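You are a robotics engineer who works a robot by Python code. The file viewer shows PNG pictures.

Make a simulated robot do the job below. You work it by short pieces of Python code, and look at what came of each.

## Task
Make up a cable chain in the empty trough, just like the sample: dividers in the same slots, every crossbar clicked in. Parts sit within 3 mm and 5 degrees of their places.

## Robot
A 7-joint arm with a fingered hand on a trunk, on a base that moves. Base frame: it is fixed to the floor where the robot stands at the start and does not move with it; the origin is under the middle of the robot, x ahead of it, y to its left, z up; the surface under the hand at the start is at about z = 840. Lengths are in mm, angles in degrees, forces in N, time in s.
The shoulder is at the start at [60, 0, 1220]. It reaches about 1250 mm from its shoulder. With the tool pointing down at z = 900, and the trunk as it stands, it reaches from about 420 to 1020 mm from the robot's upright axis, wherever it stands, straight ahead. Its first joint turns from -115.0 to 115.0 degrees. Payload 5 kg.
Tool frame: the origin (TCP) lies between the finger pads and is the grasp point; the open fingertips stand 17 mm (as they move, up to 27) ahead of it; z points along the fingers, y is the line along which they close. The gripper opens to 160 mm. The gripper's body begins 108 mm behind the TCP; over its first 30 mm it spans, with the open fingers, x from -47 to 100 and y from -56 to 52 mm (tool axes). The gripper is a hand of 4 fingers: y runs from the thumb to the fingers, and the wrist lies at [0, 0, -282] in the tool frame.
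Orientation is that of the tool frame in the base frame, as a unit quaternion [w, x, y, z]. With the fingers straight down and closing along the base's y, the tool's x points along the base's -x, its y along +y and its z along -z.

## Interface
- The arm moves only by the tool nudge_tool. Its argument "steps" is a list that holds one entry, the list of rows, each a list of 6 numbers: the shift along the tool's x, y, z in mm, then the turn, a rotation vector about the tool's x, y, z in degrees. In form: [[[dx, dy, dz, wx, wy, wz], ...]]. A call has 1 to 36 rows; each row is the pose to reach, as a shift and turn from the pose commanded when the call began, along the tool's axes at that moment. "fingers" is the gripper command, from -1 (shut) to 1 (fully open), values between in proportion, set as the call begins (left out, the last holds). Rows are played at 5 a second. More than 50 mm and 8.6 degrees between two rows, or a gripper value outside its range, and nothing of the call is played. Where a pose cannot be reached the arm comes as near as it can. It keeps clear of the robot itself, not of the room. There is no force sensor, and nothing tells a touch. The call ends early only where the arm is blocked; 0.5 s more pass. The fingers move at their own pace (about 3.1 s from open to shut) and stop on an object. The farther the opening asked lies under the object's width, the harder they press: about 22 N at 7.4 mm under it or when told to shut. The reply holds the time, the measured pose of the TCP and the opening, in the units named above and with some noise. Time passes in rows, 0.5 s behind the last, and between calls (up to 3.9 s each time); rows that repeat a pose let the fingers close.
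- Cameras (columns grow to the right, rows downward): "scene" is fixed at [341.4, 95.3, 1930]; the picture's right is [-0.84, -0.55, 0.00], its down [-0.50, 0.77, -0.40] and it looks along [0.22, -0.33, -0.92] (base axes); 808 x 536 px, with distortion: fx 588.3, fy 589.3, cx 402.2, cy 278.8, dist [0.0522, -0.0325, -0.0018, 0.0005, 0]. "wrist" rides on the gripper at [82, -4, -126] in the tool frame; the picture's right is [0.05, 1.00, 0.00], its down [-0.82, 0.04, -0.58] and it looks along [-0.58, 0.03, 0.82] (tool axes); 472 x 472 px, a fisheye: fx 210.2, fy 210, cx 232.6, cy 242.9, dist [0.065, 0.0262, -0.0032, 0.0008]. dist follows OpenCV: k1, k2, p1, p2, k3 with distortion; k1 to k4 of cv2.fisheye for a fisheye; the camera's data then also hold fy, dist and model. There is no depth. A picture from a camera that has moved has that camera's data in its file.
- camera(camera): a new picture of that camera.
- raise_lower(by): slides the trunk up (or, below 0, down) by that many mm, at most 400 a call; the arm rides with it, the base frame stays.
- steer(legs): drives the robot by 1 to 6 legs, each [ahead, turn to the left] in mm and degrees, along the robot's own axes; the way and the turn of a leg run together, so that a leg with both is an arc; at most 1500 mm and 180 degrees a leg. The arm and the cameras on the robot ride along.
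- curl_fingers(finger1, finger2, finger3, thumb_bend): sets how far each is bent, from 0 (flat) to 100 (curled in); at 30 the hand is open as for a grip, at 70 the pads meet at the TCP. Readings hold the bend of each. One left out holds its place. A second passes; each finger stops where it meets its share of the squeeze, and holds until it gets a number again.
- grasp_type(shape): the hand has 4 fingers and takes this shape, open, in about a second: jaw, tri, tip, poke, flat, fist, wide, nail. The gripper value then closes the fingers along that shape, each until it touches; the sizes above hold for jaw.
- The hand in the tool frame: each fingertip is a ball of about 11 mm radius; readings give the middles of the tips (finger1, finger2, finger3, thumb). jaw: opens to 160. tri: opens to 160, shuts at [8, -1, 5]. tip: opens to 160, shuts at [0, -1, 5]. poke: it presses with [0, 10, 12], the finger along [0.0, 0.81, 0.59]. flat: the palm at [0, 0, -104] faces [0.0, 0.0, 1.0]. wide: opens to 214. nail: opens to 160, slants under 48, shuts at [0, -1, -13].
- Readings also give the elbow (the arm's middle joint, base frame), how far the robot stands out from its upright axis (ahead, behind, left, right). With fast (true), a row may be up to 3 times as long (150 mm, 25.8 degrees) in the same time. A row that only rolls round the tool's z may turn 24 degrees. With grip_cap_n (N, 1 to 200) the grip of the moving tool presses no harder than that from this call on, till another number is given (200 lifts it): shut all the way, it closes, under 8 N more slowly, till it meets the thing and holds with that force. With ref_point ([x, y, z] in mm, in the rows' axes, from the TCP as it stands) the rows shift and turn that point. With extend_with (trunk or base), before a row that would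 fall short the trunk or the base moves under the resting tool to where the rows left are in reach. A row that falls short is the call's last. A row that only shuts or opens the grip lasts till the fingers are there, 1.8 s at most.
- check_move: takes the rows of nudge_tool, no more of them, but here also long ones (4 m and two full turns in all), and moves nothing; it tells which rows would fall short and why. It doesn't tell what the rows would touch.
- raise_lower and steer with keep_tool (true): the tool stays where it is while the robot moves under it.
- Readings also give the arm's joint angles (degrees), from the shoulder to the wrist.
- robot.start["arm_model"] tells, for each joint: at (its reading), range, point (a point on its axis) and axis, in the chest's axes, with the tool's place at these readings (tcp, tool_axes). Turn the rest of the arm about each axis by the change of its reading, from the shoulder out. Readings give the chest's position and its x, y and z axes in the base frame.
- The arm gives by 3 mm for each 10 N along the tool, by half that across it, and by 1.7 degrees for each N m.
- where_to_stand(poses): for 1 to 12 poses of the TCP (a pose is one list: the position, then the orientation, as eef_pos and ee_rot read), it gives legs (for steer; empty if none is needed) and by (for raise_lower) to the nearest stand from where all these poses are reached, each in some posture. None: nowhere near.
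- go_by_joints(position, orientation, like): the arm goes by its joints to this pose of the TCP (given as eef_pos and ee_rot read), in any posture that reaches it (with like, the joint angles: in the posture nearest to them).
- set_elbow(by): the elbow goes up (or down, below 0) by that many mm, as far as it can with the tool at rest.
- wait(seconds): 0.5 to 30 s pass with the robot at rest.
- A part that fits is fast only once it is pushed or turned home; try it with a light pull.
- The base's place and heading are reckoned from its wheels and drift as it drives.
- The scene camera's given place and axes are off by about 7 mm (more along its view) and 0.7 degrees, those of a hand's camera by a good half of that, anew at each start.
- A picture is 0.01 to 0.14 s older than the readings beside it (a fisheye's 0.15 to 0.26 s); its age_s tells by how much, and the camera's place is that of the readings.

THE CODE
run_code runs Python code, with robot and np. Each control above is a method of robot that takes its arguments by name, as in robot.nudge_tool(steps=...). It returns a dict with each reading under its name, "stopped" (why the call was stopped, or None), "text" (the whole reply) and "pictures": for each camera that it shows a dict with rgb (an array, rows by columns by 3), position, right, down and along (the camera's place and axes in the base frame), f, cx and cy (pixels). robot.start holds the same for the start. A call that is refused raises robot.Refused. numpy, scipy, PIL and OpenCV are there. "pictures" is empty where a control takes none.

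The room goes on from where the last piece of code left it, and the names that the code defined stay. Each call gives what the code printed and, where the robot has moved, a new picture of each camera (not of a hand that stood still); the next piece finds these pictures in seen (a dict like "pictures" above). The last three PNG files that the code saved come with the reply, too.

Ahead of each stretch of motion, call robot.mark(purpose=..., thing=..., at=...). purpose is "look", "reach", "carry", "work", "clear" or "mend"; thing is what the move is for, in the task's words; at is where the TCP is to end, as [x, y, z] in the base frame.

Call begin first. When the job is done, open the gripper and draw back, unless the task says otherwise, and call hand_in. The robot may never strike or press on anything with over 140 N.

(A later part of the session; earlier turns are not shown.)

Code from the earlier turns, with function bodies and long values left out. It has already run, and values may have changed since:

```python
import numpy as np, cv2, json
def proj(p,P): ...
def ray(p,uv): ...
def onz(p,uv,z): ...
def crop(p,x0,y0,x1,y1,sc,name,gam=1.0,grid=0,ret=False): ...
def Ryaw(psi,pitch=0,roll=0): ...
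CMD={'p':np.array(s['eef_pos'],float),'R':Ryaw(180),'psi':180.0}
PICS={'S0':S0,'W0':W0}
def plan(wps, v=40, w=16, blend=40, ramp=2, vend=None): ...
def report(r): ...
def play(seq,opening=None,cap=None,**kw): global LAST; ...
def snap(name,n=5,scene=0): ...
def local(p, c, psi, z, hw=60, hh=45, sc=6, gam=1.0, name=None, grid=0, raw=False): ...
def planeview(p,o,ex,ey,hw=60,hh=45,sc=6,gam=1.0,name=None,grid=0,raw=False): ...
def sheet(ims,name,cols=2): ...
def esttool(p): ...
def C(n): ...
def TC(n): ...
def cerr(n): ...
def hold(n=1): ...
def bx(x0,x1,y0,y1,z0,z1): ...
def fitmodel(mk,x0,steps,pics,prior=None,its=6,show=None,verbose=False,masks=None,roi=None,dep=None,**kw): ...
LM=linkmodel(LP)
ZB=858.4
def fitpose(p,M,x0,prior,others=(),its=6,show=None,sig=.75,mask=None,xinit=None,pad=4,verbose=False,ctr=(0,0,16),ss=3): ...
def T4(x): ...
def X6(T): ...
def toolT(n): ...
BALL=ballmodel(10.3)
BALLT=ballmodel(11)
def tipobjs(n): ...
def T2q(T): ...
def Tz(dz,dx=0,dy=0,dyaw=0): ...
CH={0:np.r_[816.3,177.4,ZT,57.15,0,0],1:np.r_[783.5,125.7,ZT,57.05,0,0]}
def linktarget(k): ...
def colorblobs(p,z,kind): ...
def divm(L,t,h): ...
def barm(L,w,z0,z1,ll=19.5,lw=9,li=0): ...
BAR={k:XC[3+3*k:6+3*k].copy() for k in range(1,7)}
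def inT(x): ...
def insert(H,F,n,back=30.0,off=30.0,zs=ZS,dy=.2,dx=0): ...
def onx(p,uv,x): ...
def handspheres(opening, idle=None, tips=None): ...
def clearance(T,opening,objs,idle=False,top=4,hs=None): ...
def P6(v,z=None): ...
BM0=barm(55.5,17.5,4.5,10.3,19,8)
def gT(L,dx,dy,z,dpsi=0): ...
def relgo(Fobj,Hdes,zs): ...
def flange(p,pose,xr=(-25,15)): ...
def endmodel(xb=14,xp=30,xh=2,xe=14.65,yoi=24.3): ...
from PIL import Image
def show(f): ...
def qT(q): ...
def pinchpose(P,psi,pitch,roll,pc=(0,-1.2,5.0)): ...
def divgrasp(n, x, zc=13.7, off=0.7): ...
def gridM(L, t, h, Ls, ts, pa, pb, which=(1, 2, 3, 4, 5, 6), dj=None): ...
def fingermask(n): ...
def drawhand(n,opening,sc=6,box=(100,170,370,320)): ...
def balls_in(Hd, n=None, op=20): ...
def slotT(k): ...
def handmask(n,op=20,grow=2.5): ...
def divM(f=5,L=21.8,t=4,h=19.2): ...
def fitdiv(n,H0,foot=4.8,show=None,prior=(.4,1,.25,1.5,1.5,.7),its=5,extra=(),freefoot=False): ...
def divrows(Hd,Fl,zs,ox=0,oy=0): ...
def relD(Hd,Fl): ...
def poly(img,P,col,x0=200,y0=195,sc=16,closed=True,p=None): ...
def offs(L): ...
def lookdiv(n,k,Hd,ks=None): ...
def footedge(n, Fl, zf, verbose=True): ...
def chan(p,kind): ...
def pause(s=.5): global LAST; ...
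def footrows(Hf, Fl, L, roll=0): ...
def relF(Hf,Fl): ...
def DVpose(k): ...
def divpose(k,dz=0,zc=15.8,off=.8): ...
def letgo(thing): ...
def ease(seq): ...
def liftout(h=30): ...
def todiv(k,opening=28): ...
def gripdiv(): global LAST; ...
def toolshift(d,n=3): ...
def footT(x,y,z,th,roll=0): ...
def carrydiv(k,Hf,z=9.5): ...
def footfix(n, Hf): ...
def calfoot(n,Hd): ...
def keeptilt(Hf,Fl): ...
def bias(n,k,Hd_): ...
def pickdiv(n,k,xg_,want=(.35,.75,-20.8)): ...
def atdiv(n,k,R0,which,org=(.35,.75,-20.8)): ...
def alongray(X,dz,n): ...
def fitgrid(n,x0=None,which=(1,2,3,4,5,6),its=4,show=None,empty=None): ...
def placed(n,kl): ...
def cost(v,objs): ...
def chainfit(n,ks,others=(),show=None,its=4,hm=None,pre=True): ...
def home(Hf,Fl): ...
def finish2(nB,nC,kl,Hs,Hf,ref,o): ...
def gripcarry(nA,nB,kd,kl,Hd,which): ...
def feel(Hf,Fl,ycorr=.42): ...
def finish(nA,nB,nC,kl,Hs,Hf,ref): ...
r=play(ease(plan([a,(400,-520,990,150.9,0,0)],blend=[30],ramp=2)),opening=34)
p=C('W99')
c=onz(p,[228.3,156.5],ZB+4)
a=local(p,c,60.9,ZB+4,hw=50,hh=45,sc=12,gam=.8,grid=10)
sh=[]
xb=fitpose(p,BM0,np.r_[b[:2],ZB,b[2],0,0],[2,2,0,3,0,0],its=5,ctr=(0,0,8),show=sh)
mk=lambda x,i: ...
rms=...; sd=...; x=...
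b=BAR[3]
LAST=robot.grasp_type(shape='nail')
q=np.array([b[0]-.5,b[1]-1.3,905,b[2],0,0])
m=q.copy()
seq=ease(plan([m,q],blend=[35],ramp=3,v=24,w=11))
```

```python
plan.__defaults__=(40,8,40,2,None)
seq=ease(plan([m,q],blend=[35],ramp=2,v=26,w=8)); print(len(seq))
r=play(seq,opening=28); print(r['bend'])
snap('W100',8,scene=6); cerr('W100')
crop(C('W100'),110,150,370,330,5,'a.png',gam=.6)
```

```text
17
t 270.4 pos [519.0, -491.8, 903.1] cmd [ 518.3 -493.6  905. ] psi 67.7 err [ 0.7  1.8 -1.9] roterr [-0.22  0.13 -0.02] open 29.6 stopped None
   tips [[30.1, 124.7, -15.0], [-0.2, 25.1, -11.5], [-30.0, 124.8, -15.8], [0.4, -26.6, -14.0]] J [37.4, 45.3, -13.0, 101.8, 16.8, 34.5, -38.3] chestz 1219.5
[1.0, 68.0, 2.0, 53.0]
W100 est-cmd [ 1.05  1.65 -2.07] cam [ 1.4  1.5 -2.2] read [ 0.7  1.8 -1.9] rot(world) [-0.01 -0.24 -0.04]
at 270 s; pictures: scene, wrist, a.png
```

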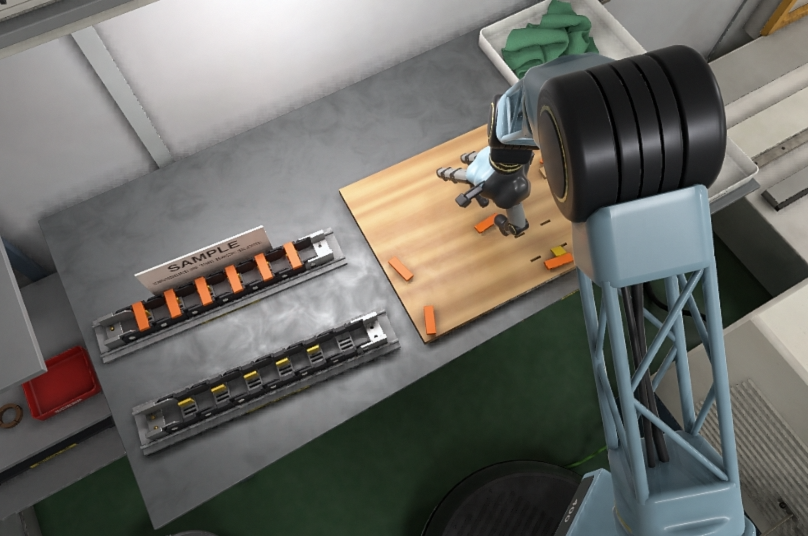

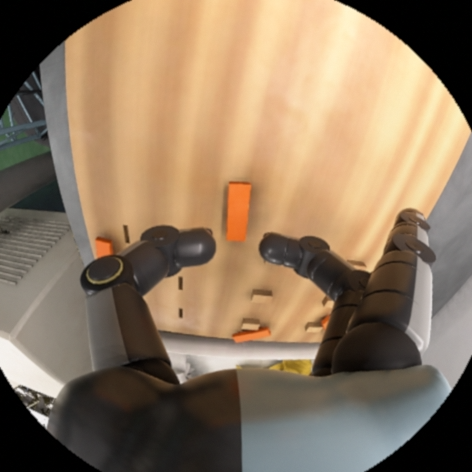

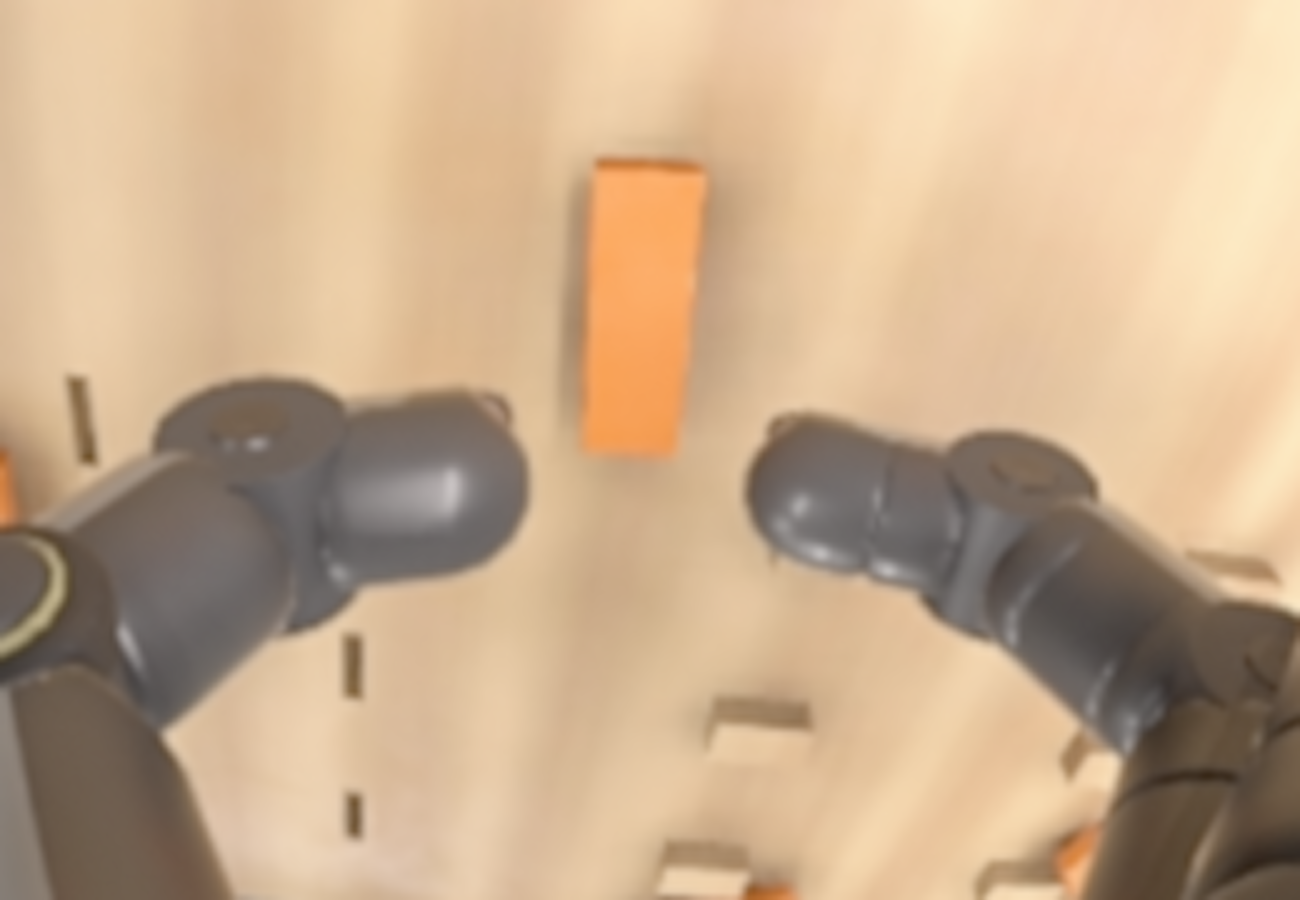

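```python
p=TC('W100')
crop(p,190,215,290,275,13,'a.png',gam=.5,grid=10)
for uv in ((212.2,231.5),(264,234.5)):
    print(uv,[onz(p,uv,z).round(1).tolist() for z in (4,2,0,-2)])
for uv,xx in (((159.5,234),12),((314,244),11),((103,268),16)):
    d=ray(p,uv)[0]; t=(xx-p['position'][0])/d[0]; print('joint',(p['position']+t*d).round(1))
pw=C('W100'); sh=[]
b=BAR[3]; xb3=fitpose(pw,BM0,np.r_[b[:2],ZB,b[2],0,0],[2,2,0,3,0,0],its=5,ctr=(0,0,8),show=sh); print(b.round(2))
print('in tool',X6(np.linalg.inv(toolT('W100'))@T4(xb3)).round(2))
crop(PICS['SW100'],455,165,545,250,12,'b.png',gam=.6)
sheet(sh,'c.png',1)
```

```text
(212.2, 231.5) [[5.7, 18.4, 4.0], [4.4, 18.6, 2.0], [3.2, 18.8, 0.0], [1.9, 19.0, -2.0]]
(264, 234.5) [[5.2, -17.9, 4.0], [3.9, -18.3, 2.0], [2.6, -18.7, 0.0], [1.3, -19.1, -2.0]]
joint [12.  50.9 19.4]
joint [ 11.  -48.2  21.5]
joint [16.  69.4 58.2]
fit [ 519.42 -491.49  858.4    67.53    0.      0.  ] sd [0.07 0.07 0.   0.22 0.   0.  ] rms 3.04 0.058
[ 518.82 -492.31   67.71]
in tool [  0.39   0.3  -44.53  -0.14   0.09   0.22]
at 270 s; pictures: a.png, b.png, c.png
```

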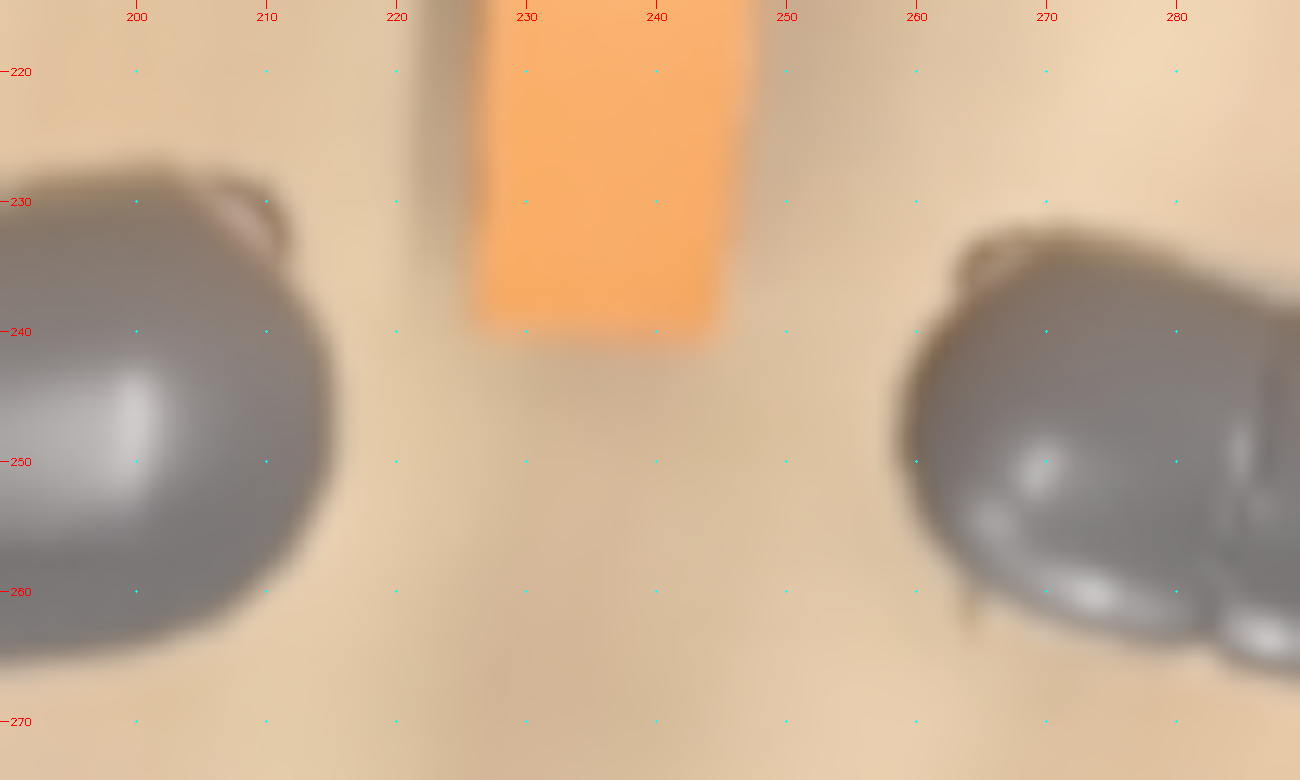

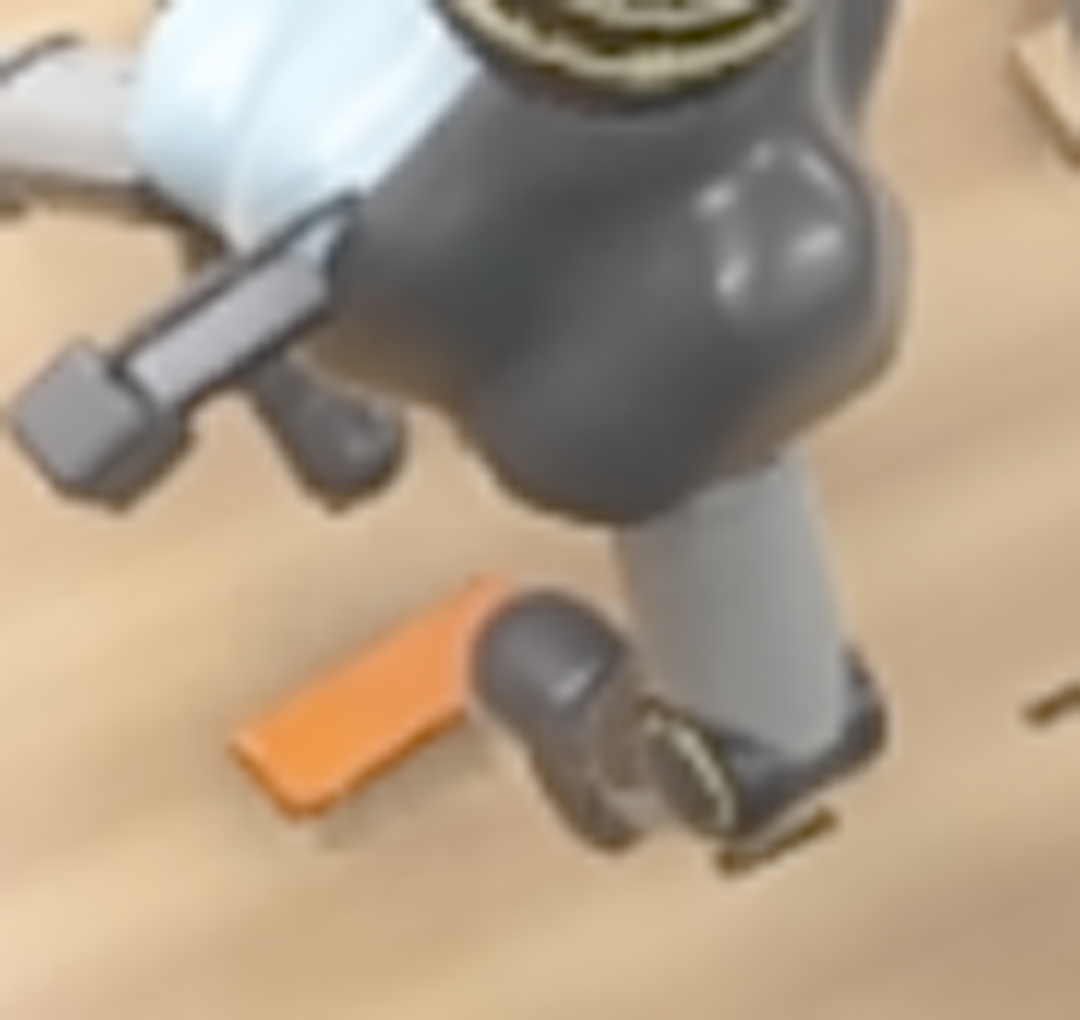

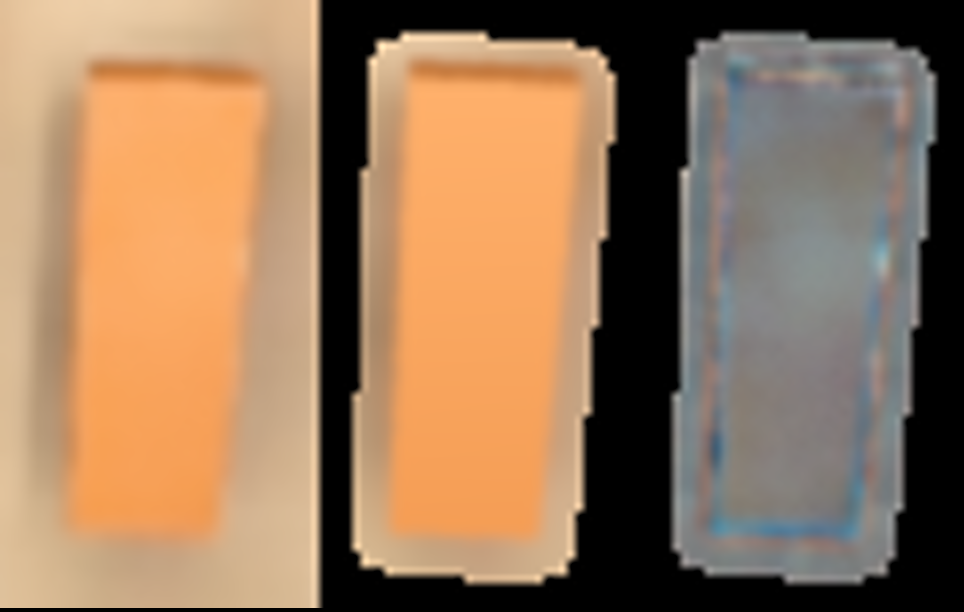

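```python
ims=[]
for n,k in (('W81',3),('W89',3),('W50',3),('W74',5),('W66',6),('W89',4)):
    p=C(n); b=BAR[k]; a=np.radians(b[2]); ex=np.array([np.cos(a),np.sin(a),0]); ey=np.array([-ex[1],ex[0],0]); c=np.r_[b[:2],ZB]
    s=np.sign((p['position']-c)@ey); d=p['position']-c
    ims.append(planeview(p,c+s*8.75*ey+[0,0,5],ex*s*-1,np.array([0,0,1.]),hw=35,hh=12,sc=10,gam=.7,grid=5)); print(n,k,round(d@ex),round(d@ey),round(d[2]))
sheet(ims,'a.png',2)
sheet([crop(C('W81'),240,285,305,320,11,None,gam=.6,ret=True),crop(C('W50'),245,255,310,290,11,None,gam=.6,ret=True),crop(C('W74'),180,285,245,325,11,None,gam=.6,ret=True),crop(C('W98'),225,318,305,358,9,None,gam=.5,ret=True)],'b.png',2)
```

```text
W81 3 -39 211 141
W89 3 -100 218 142
W50 3 -43 151 142
W74 5 -168 110 142
W66 6 227 230 141
W89 4 -53 59 142
at 270 s; pictures: a.png, b.png
```

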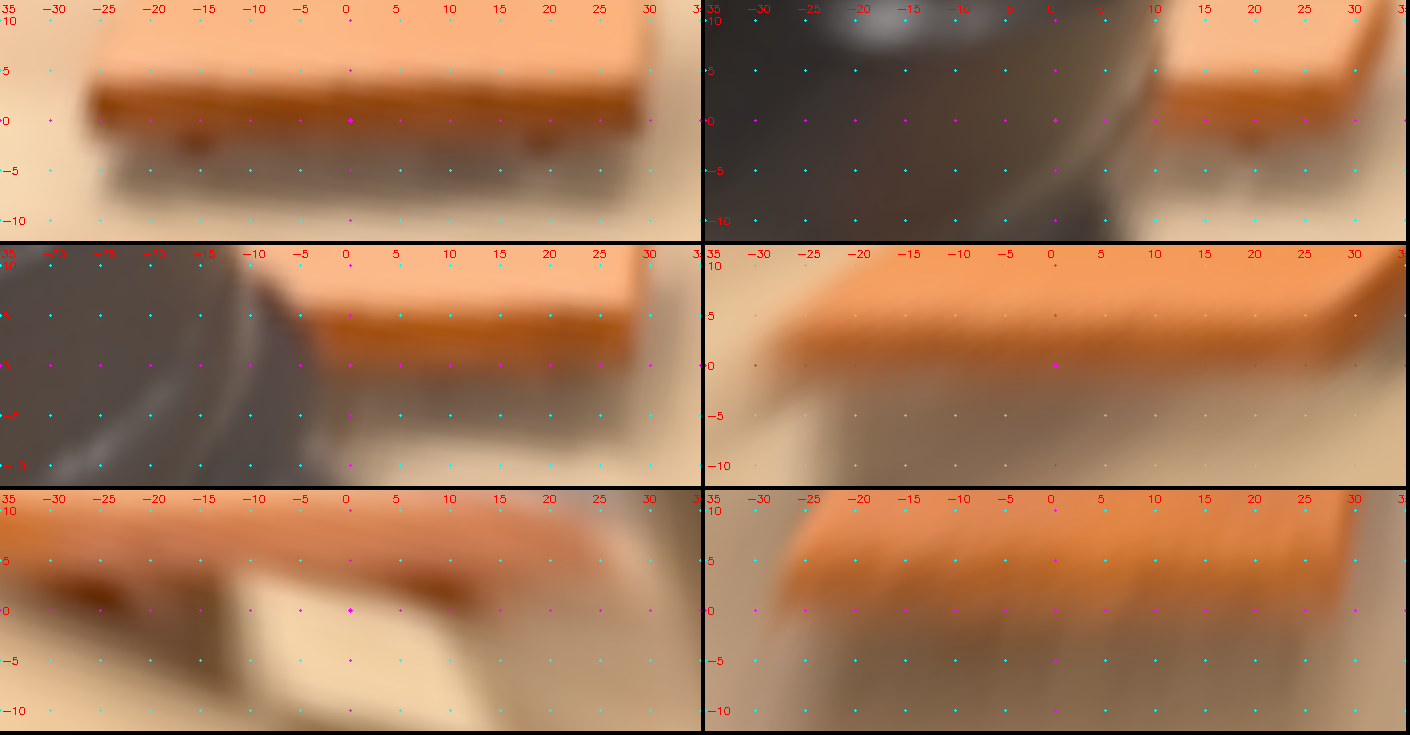

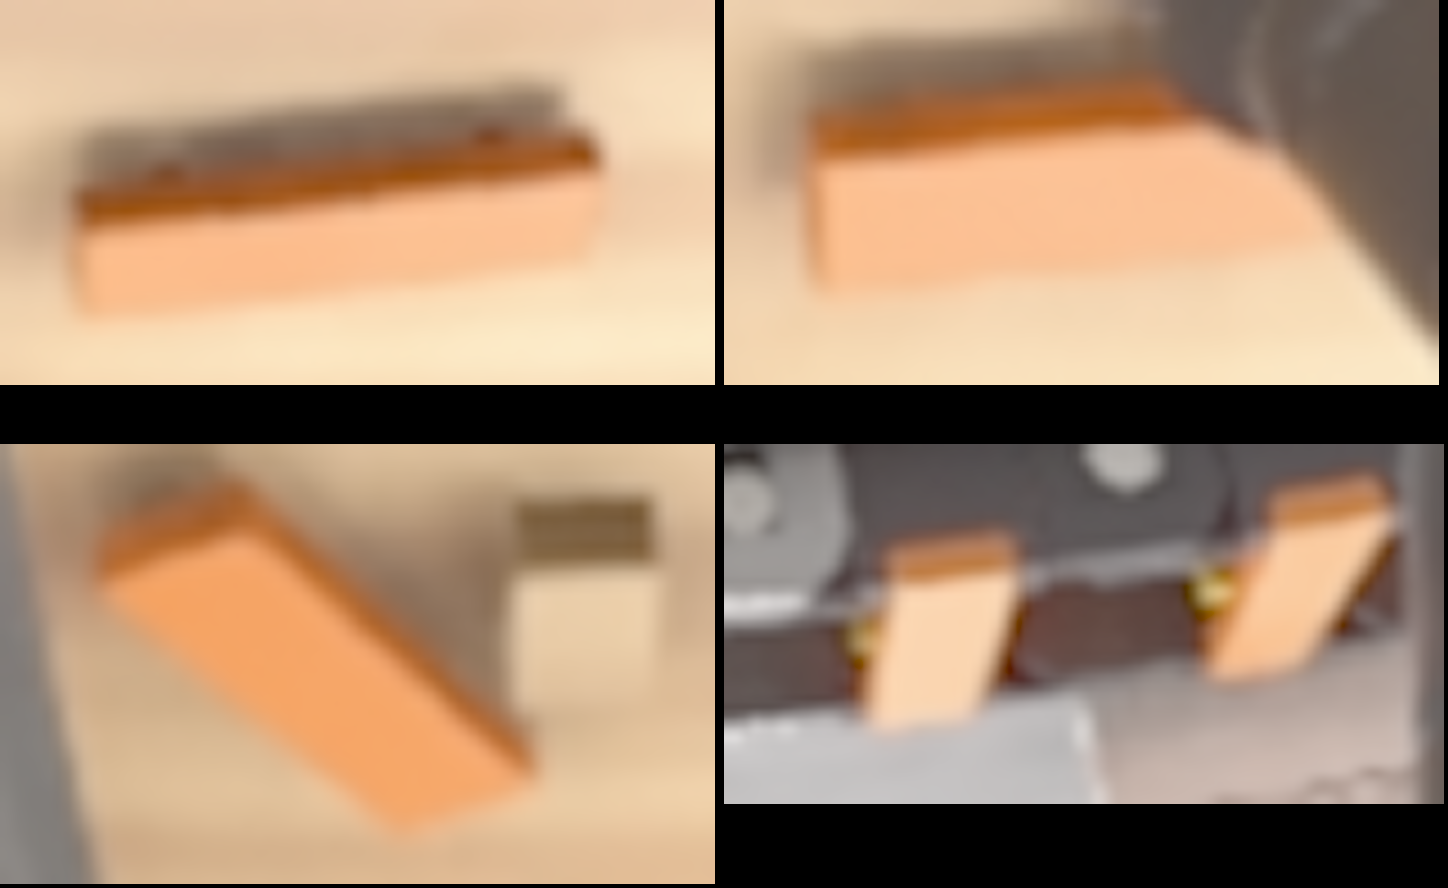

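```python
def barM(L=55.5,w=17.5,z0=4.3,z1=10.3): return [bx(-L/2,L/2,-w/2,w/2,z0,z1),bx(-19.3,-15.8,-5.5,5.5,0,z0),bx(15.8,19.3,-5.5,5.5,0,z0)]
BM=barM()
BROLL=-4.5
def bargrasp(xb,psi,dz=0,off=3.0):
    a=np.radians(psi); P=np.r_[xb[:2],ZB+dz]+off*np.array([np.cos(a),np.sin(a),0])
    return pinchpose(P,psi,0,BROLL,pc=(0,-.35+13*np.sin(np.radians(BROLL))*-1*0,0.4))
def descend(q,n,adjw=.5,mean=(.6,.9,-.8)):
    e=esttool(PICS[n])[0]-CMD['p']; q=q.copy(); q[:3]-=(1-adjw)*e+adjw*np.array(mean)
    m=q.copy(); m[2]+=16
    seq=plan([m,q+[0,0,2,0,0,0]],v=14,blend=8,ramp=1)
    return play(seq+[q,q,q])
q=bargrasp(xb3,67.55,-.6); 
# with the roll, the ball centres (13 mm up) stand 1 mm to the thumb side of the TCP: shift back
ty=Ryaw(q[3])[:,1]; q[:3]+=1.0*ty; print(q.round(2))
r=descend(q,'W100')
snap('W101',8); cerr('W101')
def fitbar(n,H0,prior=(1.5,1.5,1,2,1,1),show=None,others=None,its=4,mask=None):
    return fitpose(TC(n),BM,H0,prior,others=tipobjs(n) if others is None else others,its=its,ctr=(0,0,8),show=show,mask=mask)
sh=[]; H0=X6(np.linalg.inv(toolT('W101'))@T4(xb3)); print(H0.round(2)); Hb=fitbar('W101',H0,show=sh)
crop(C('W101'),150,170,330,300,7,'a.png',gam=.6)
```

```text
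[ 521.78 -489.22  858.23   67.55    0.     -4.5 ]
t 272.3 pos [520.2, -489.9, 859.8] cmd [ 521.  -490.5  859.7] psi 67.6 err [-0.8  0.6  0.1] roterr [ 0.11 -0.03 -0.09] open 29.6 stopped None
   tips [[30.1, 124.7, -15.0], [-0.2, 25.1, -11.5], [-30.0, 124.8, -15.8], [0.4, -26.6, -14.0]] J [40.7, 47.8, -8.8, 104.4, 19.6, 25.3, -41.6] chestz 1219.5
W101 est-cmd [0.23 1.05 0.09] cam [1.2 1.5 0. ] read [-0.8  0.6  0.1] rot(world) [-0.03  0.12  0.07]
[-2.56  0.96 -1.28 -0.1  -0.06  4.4 ]
fit [-4.44  1.36 -0.76 -0.06 -0.3   5.36] sd [0.4  0.13 0.53 0.2  0.48 0.71] rms 4.24 0.11
at 272 s; pictures: scene, wrist, a.png
```

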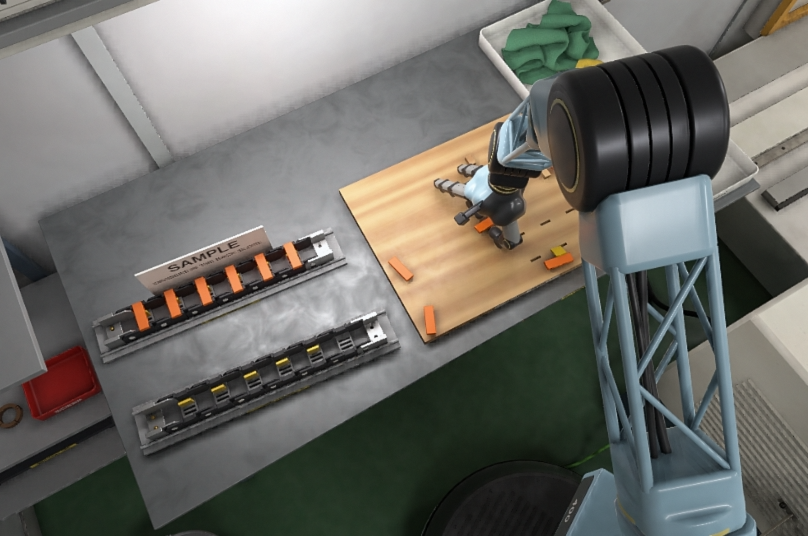

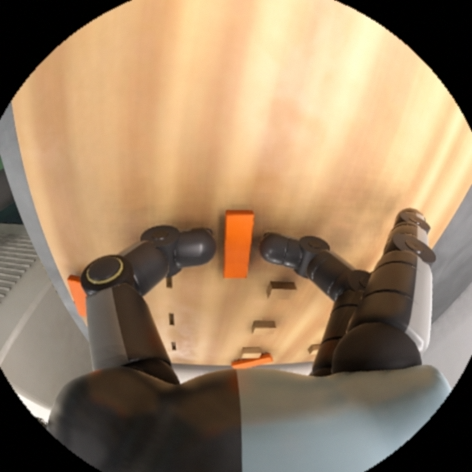

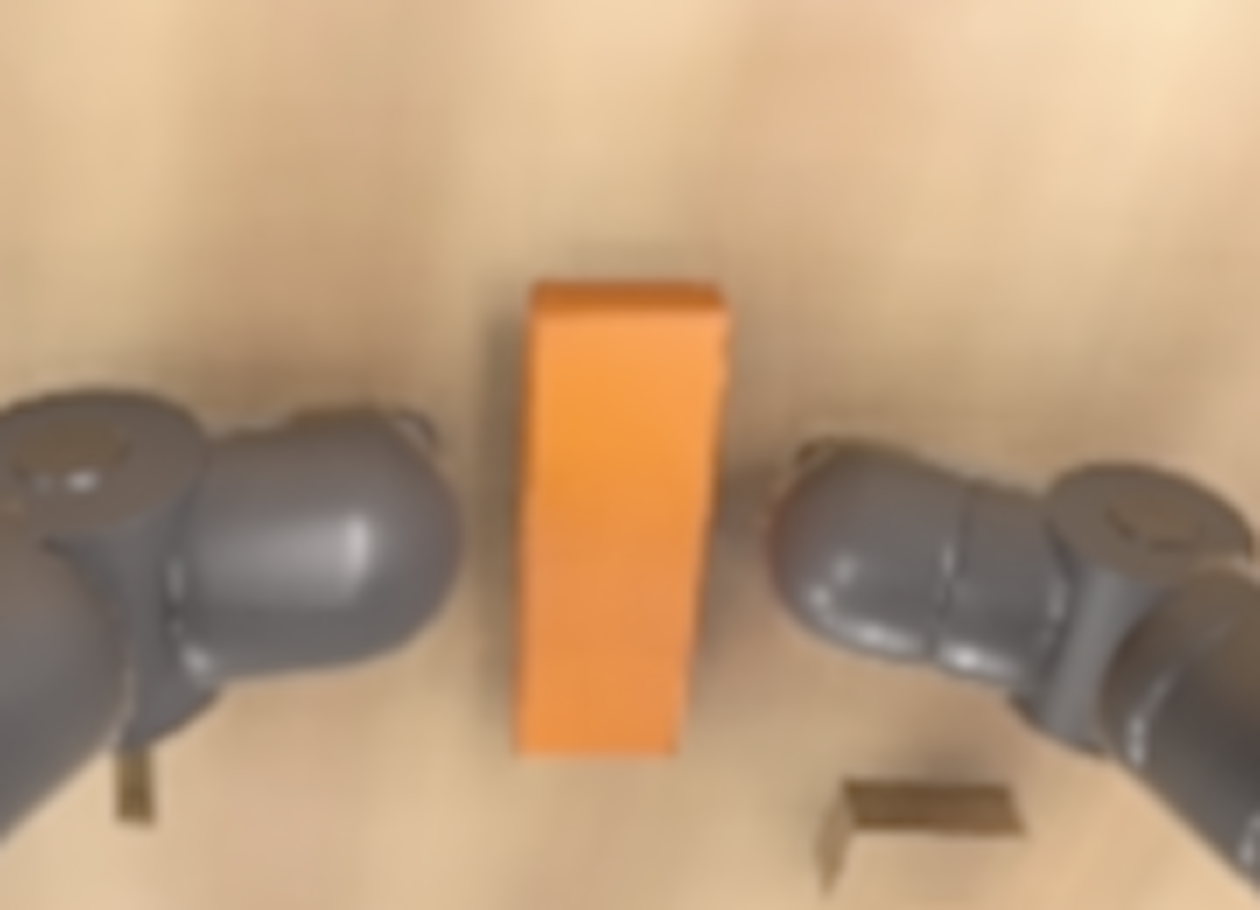

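```python
r=play(offs([(0,0,-.9),(0,0,-.9),(0,0,-.9),(0,0,-.9)]),opening=0,cap=7); print(r['bend'])
snap('W102',8); cerr('W102')
Hb2=fitbar('W102',Hb)
crop(C('W102'),150,170,330,300,7,'a.png',gam=.6)
```

```text
t 274.4 pos [521.5, -489.1, 858.7] cmd [ 521.  -490.5  858.8] psi 67.6 err [ 0.5  1.4 -0.1] roterr [-0.14 -0.07 -0.09] open 11.8 stopped None
   tips [[30.0, 106.5, -0.6], [-0.3, 14.7, -12.3], [-30.2, 104.1, 0.4], [-0.5, -20.6, -13.3]] J [40.8, 47.8, -8.6, 104.5, 19.6, 25.0, -41.7] chestz 1219.6
[18.0, 73.0, 19.0, 56.0]
W102 est-cmd [1.51 1.53 0.01] cam [2.5 1.7 0.1] read [ 0.5  1.4 -0.1] rot(world) [-0.19 -0.08  0.07]
fit [-4.59  3.29 -0.61  0.33 -0.28  5.27] sd [0.3  0.14 0.41 0.24 0.49 0.76] rms 10.03 0.379
at 274 s; pictures: scene, wrist, a.png
```

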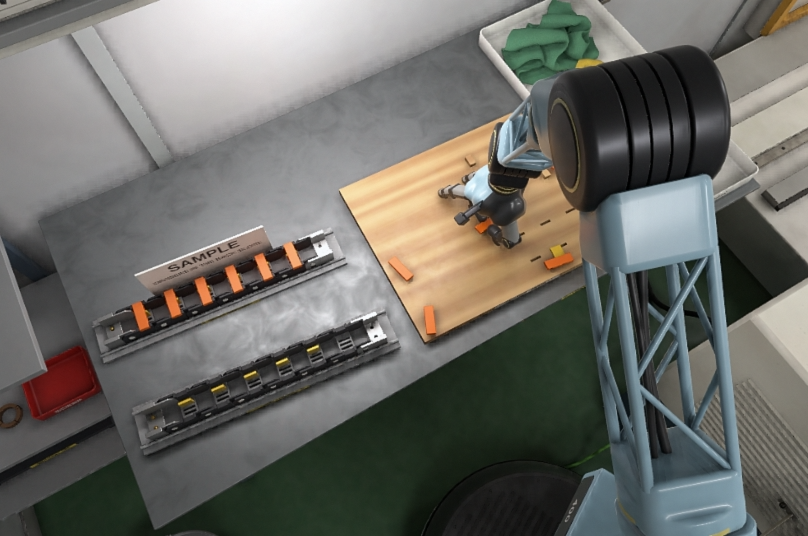

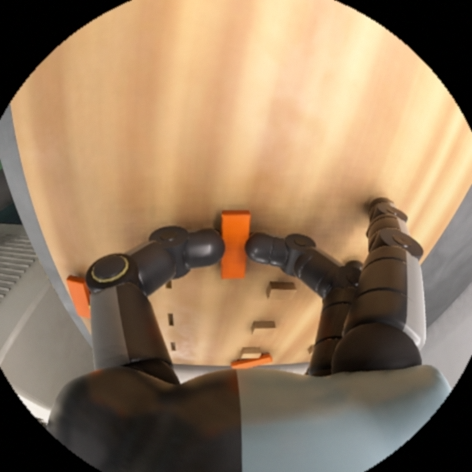

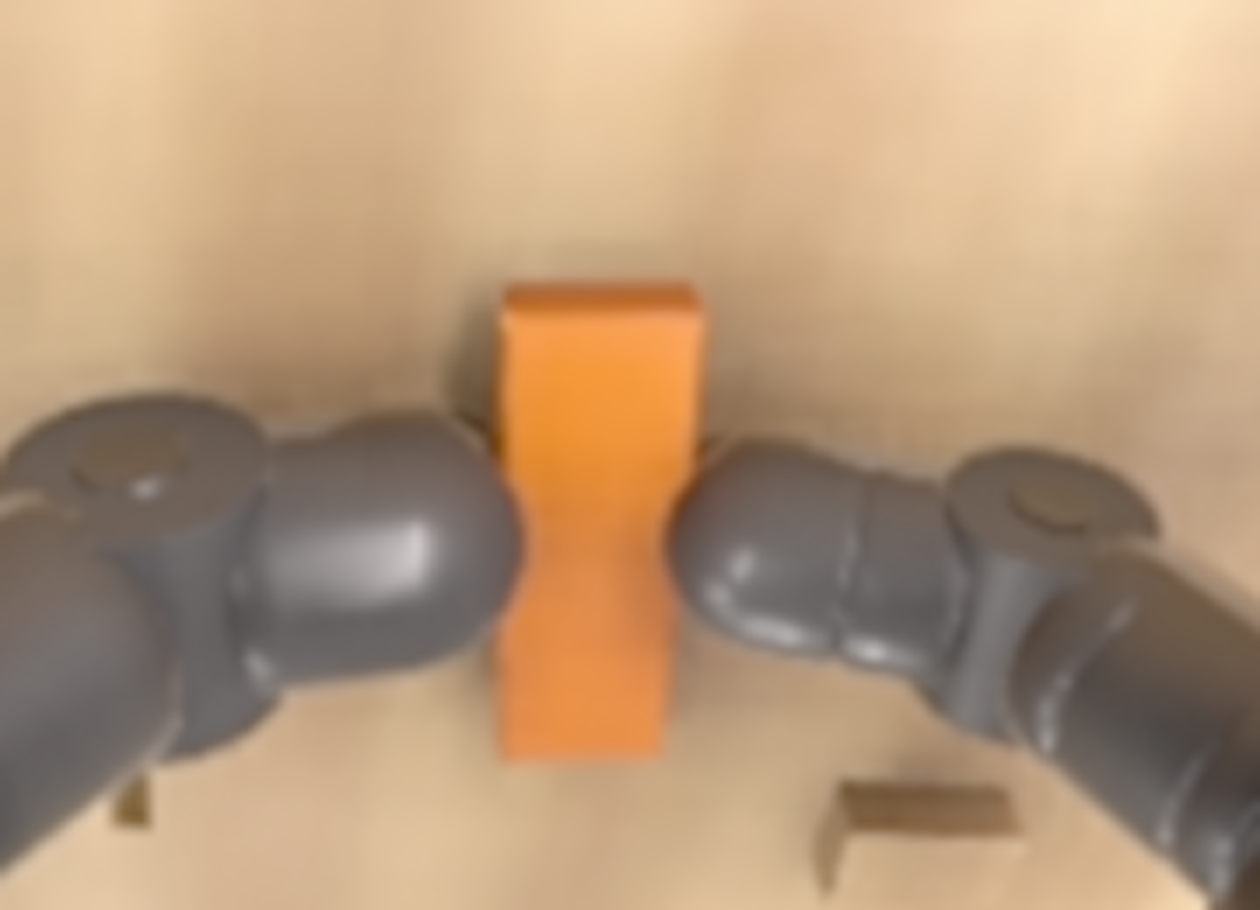

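```python
LAST=robot.curl_fingers(finger1=0,finger3=0); report(LAST); print(LAST['bend'])
robot.mark(purpose='carry',thing='crossbar',at=[781,127,873])
r=play(offs([(0,0,z) for z in (4,12,20,28,32,32)])); print(r['bend'])
snap('W103',8)
def fitbar2(n,H0,prior=(1,1.5,1,2,2,2),show=None,extra=(),its=5):
    tb=tipobjs(n); b0=np.r_[tb[0][1][1:3],tb[1][1][1:3]]
    mk=lambda x,i:[(BM,x[:6]),(BALL,np.r_[0,x[6:8],0,0,0]),(BALLT,np.r_[0,x[8:10],0,0,0])]+list(extra)
    x,sd,rms=fitmodel(mk,np.r_[H0,b0],[.4,.3,.6,.6,1,1.5,.3,.5,.3,.5],[TC(n)],prior=list(prior)+[1,1.5,1,1.5],its=its,show=show,sig=.75,roi=lambda x,i:[(BM,x[:6])])
    print(n,'bar',x[:6].round(2),sd[:6].round(2),'balls',x[6:10].round(1),rms); return x[:6]
sh=[]; Hb2=fitbar2('W102',Hb2,show=sh); Hb3=fitbar2('W103',Hb2,show=sh)
sheet([crop(C(n),180,195,290,295,6,None,gam=.6,ret=True) for n in ('W102','W103')],'a.png',2)
```

```text
t 275.4 pos [521.4, -489.8, 858.3] cmd [ 521.  -490.5  858.8] psi 67.6 err [ 0.4  0.7 -0.5] roterr [ 0.21  0.03 -0.18] open 122.8 stopped None
   tips [[29.7, 112.7, -5.4], [-0.3, 14.7, -12.3], [-31.3, 114.9, -6.9], [-0.5, -20.6, -13.3]] J [40.7, 47.9, -8.7, 104.4, 19.6, 25.3, -41.6] chestz 1219.6
[10.0, 73.0, 9.0, 56.0]
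t 276.8 pos [520.5, -489.8, 888.6] cmd [ 521.  -490.5  890.8] psi 67.6 err [-0.5  0.7 -2.2] roterr [ 0.18 -0.13 -0.18] open 121.6 stopped None
   tips [[30.0, 111.9, -3.6], [-0.3, 14.7, -12.3], [-31.3, 114.9, -6.9], [-0.5, -20.6, -13.3]] J [40.1, 44.9, -9.7, 105.0, 18.7, 27.7, -40.8] chestz 1219.5
[11.0, 73.0, 9.0, 56.0]
W102 bar [-4.25  3.71  0.12  0.11 -0.14  6.21] [0.32 0.15 0.39 0.24 0.5  0.9 ] balls [-14.2  13.6  19.9  14.4] [8.81]
W103 bar [-3.86  3.83  0.13  0.33 -0.61  6.87] [0.24 0.19 0.3  0.27 0.41 1.09] balls [-14.1  11.9  19.8  14.3] [8.65]
at 277 s; pictures: scene, wrist, a.png
```

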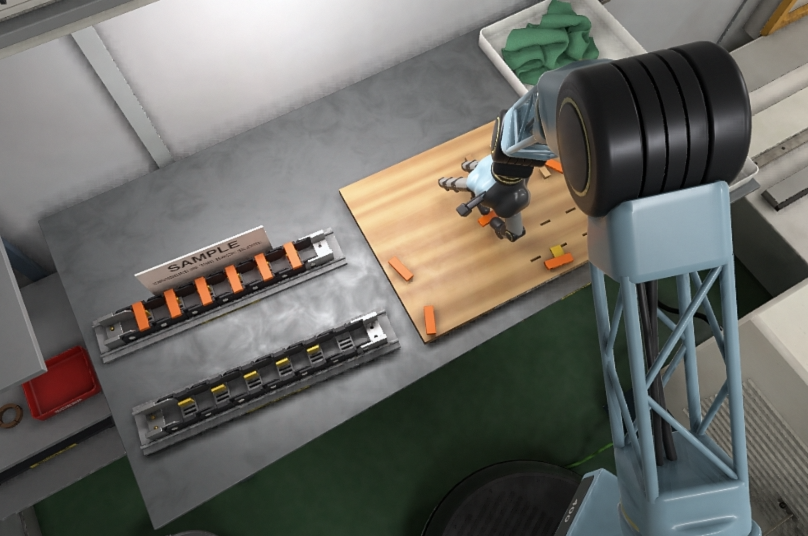

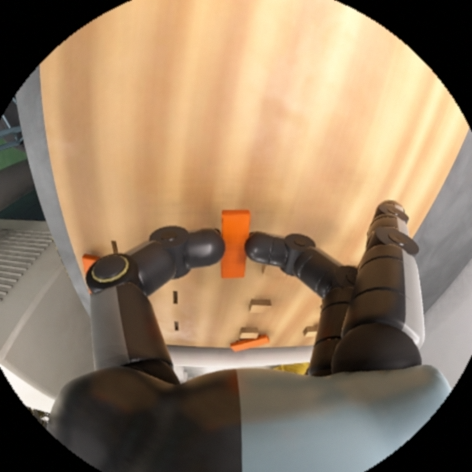

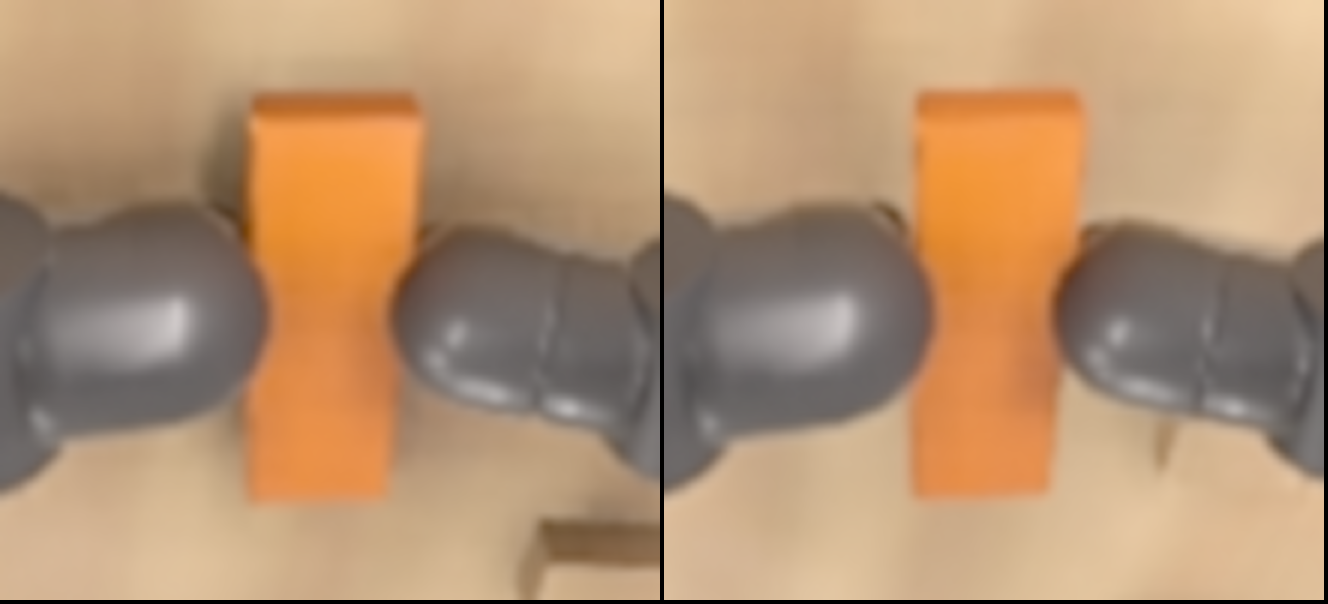

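```python
Hb=np.array([-4.1,3.75,0,.25,-.3,5.5]); ZS0=22.55
def barT(x=0,y=0,z=0,pitch=0): return Tz(ZS0+z,x,y,90)@T4(np.array([0,0,0,0,pitch,0.]))
def carrybar(k,Hb,z=10.5,lift=935,pre=(),via=()):
    q=T2q(T4(np.array(CH[k],float))@barT(z=z)@np.linalg.inv(T4(Hb))); q[3]+=360*np.round((147-q[3])/360); q[:3]-=np.array([.5,2.0,-.6]); q[4]=0
    p=hold()[0]; P=[p+np.array([0,0,z_,0,0,0]) for z_ in pre]; a=p.copy(); a[2]=lift; b=q.copy(); b[2]=lift
    z0=CMD['p'][2]; CMD['p']=CMD['p']+[0,0,pre[-1] if pre else 0]
    try: seq=plan([a]+list(via)+[b,q],blend=[22]+[80]*len(via)+[24],ramp=3)
    finally: CMD['p'][2]=z0
    return play(P+ease(seq))
def nailmask(n,grow=2.5):
    p=TC(n); m=np.zeros((472,472),np.uint8); t_=np.array(PICS[n]['read']['fingertips'])*[1,-1,-1]; S=[]
    def cap(a,b,ra,rb):
        for t in np.linspace(0,1,6): S.append((np.array(a)*(1-t)+np.array(b)*t,ra*(1-t)+rb*t))
    f=t_[1]*[0,1,1]; th=t_[3]*[0,1,1]
    cap(f,f+[0,-23,9],10.5,15); cap(f+[0,-23,9],f+[0,-40,45],16,17); cap(th,th+[0,24,5.5],11.3,16); cap(th+[0,24,5.5],th+[0,43,44],17,19)
    for c in (t_[0],t_[2]): cap(c,c+[0,14,26],11,15)
    for c,r_ in S:
        d=c-p['position']; d/=np.linalg.norm(d); u=np.cross(d,[0,0,1.]); u/=np.linalg.norm(u); v=np.cross(d,u); t=np.linspace(0,2*np.pi,24)
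        cv2.fillConvexPoly(m,np.round(proj(p,c+(r_+grow)*(np.cos(t)[:,None]*u+np.sin(t)[:,None]*v))).astype(np.int32),1)
    return m>0
def relB(Hb,Fl):
    D=X6(np.linalg.inv(T4(Fl)@Tz(ZS0))@T4(Hb)); D[3]-=90; print('bar rel. to its seat (along chain, across, up, yaw, pitch, roll)',D.round(2)); return D
NBAR=[]
def barobjs(n,k):
    Ti=np.linalg.inv(toolT(n)); return [(BM,X6(Ti@T4(np.array(CH[j],float))@barT())) for j in NBAR if abs(j-k)<=1 and j!=k]
r=carrybar(1,Hb)
snap('W104',10); cerr('W104'); sh=[]
o=chainfit('W104',(1,2),others=[(BM,Hb)],hm=nailmask('W104'),show=sh)
Hb2=fitbar2('W104',Hb,prior=(.7,1,.5,1.5,1.5,1),extra=[(LM,o[1])],show=sh); relB(Hb2,o[1])
crop(C('W104'),150,170,330,300,7,'a.png',gam=.5); sheet([sh[0]],'b.png',1)
```

```text
t 281.9 pos [780.6, 130.5, 884.1] cmd [780.5 128.5 884.9] psi 147.5 err [ 0.1  2.  -0.8] roterr [-0.04 -0.17  0.01] open 121.6 stopped None
   tips [[30.0, 111.9, -3.6], [0.4, 14.7, -11.4], [-31.3, 114.9, -6.9], [-0.5, -20.6, -13.3]] J [-4.3, 49.7, 6.1, 94.4, -0.8, 32.4, -48.6] chestz 1220.1
W104 est-cmd [ 0.63  2.85 -0.37] cam [1.1 3.7 0. ] read [ 0.1  2.  -0.8] rot(world) [-0.09 -0.16 -0.08]
W104 common shift [ 0.47 -0.1  -0.64] [8.36]
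fit [ -3.47   7.53 -33.62 -90.4    5.59   0.21] sd [0.19 0.12 0.31 0.15 0.19 0.16] rms 6.18 0.167
   link 1 rel. to common [ 0.07  0.41  0.08 -0.76  0.08  0.06]
fit [ -2.65  67.11 -27.38 -90.04   5.76   0.45] sd [0.2  0.21 0.36 0.12 0.15 0.13] rms 6.32 0.173
   link 2 rel. to common [0.09 0.24 0.56 0.16 0.25 0.27]
W104 bar [-3.77  4.19  0.06 -0.05 -0.32  6.62] [0.2  0.11 0.25 0.16 0.32 0.69] balls [-14.   13.   19.7  13.4] [7.71]
bar rel. to its seat (along chain, across, up, yaw, pitch, roll) [ 0.04 -0.15 11.29  0.37 -0.08  1.03]
at 282 s; pictures: scene, wrist, a.png, b.png
```

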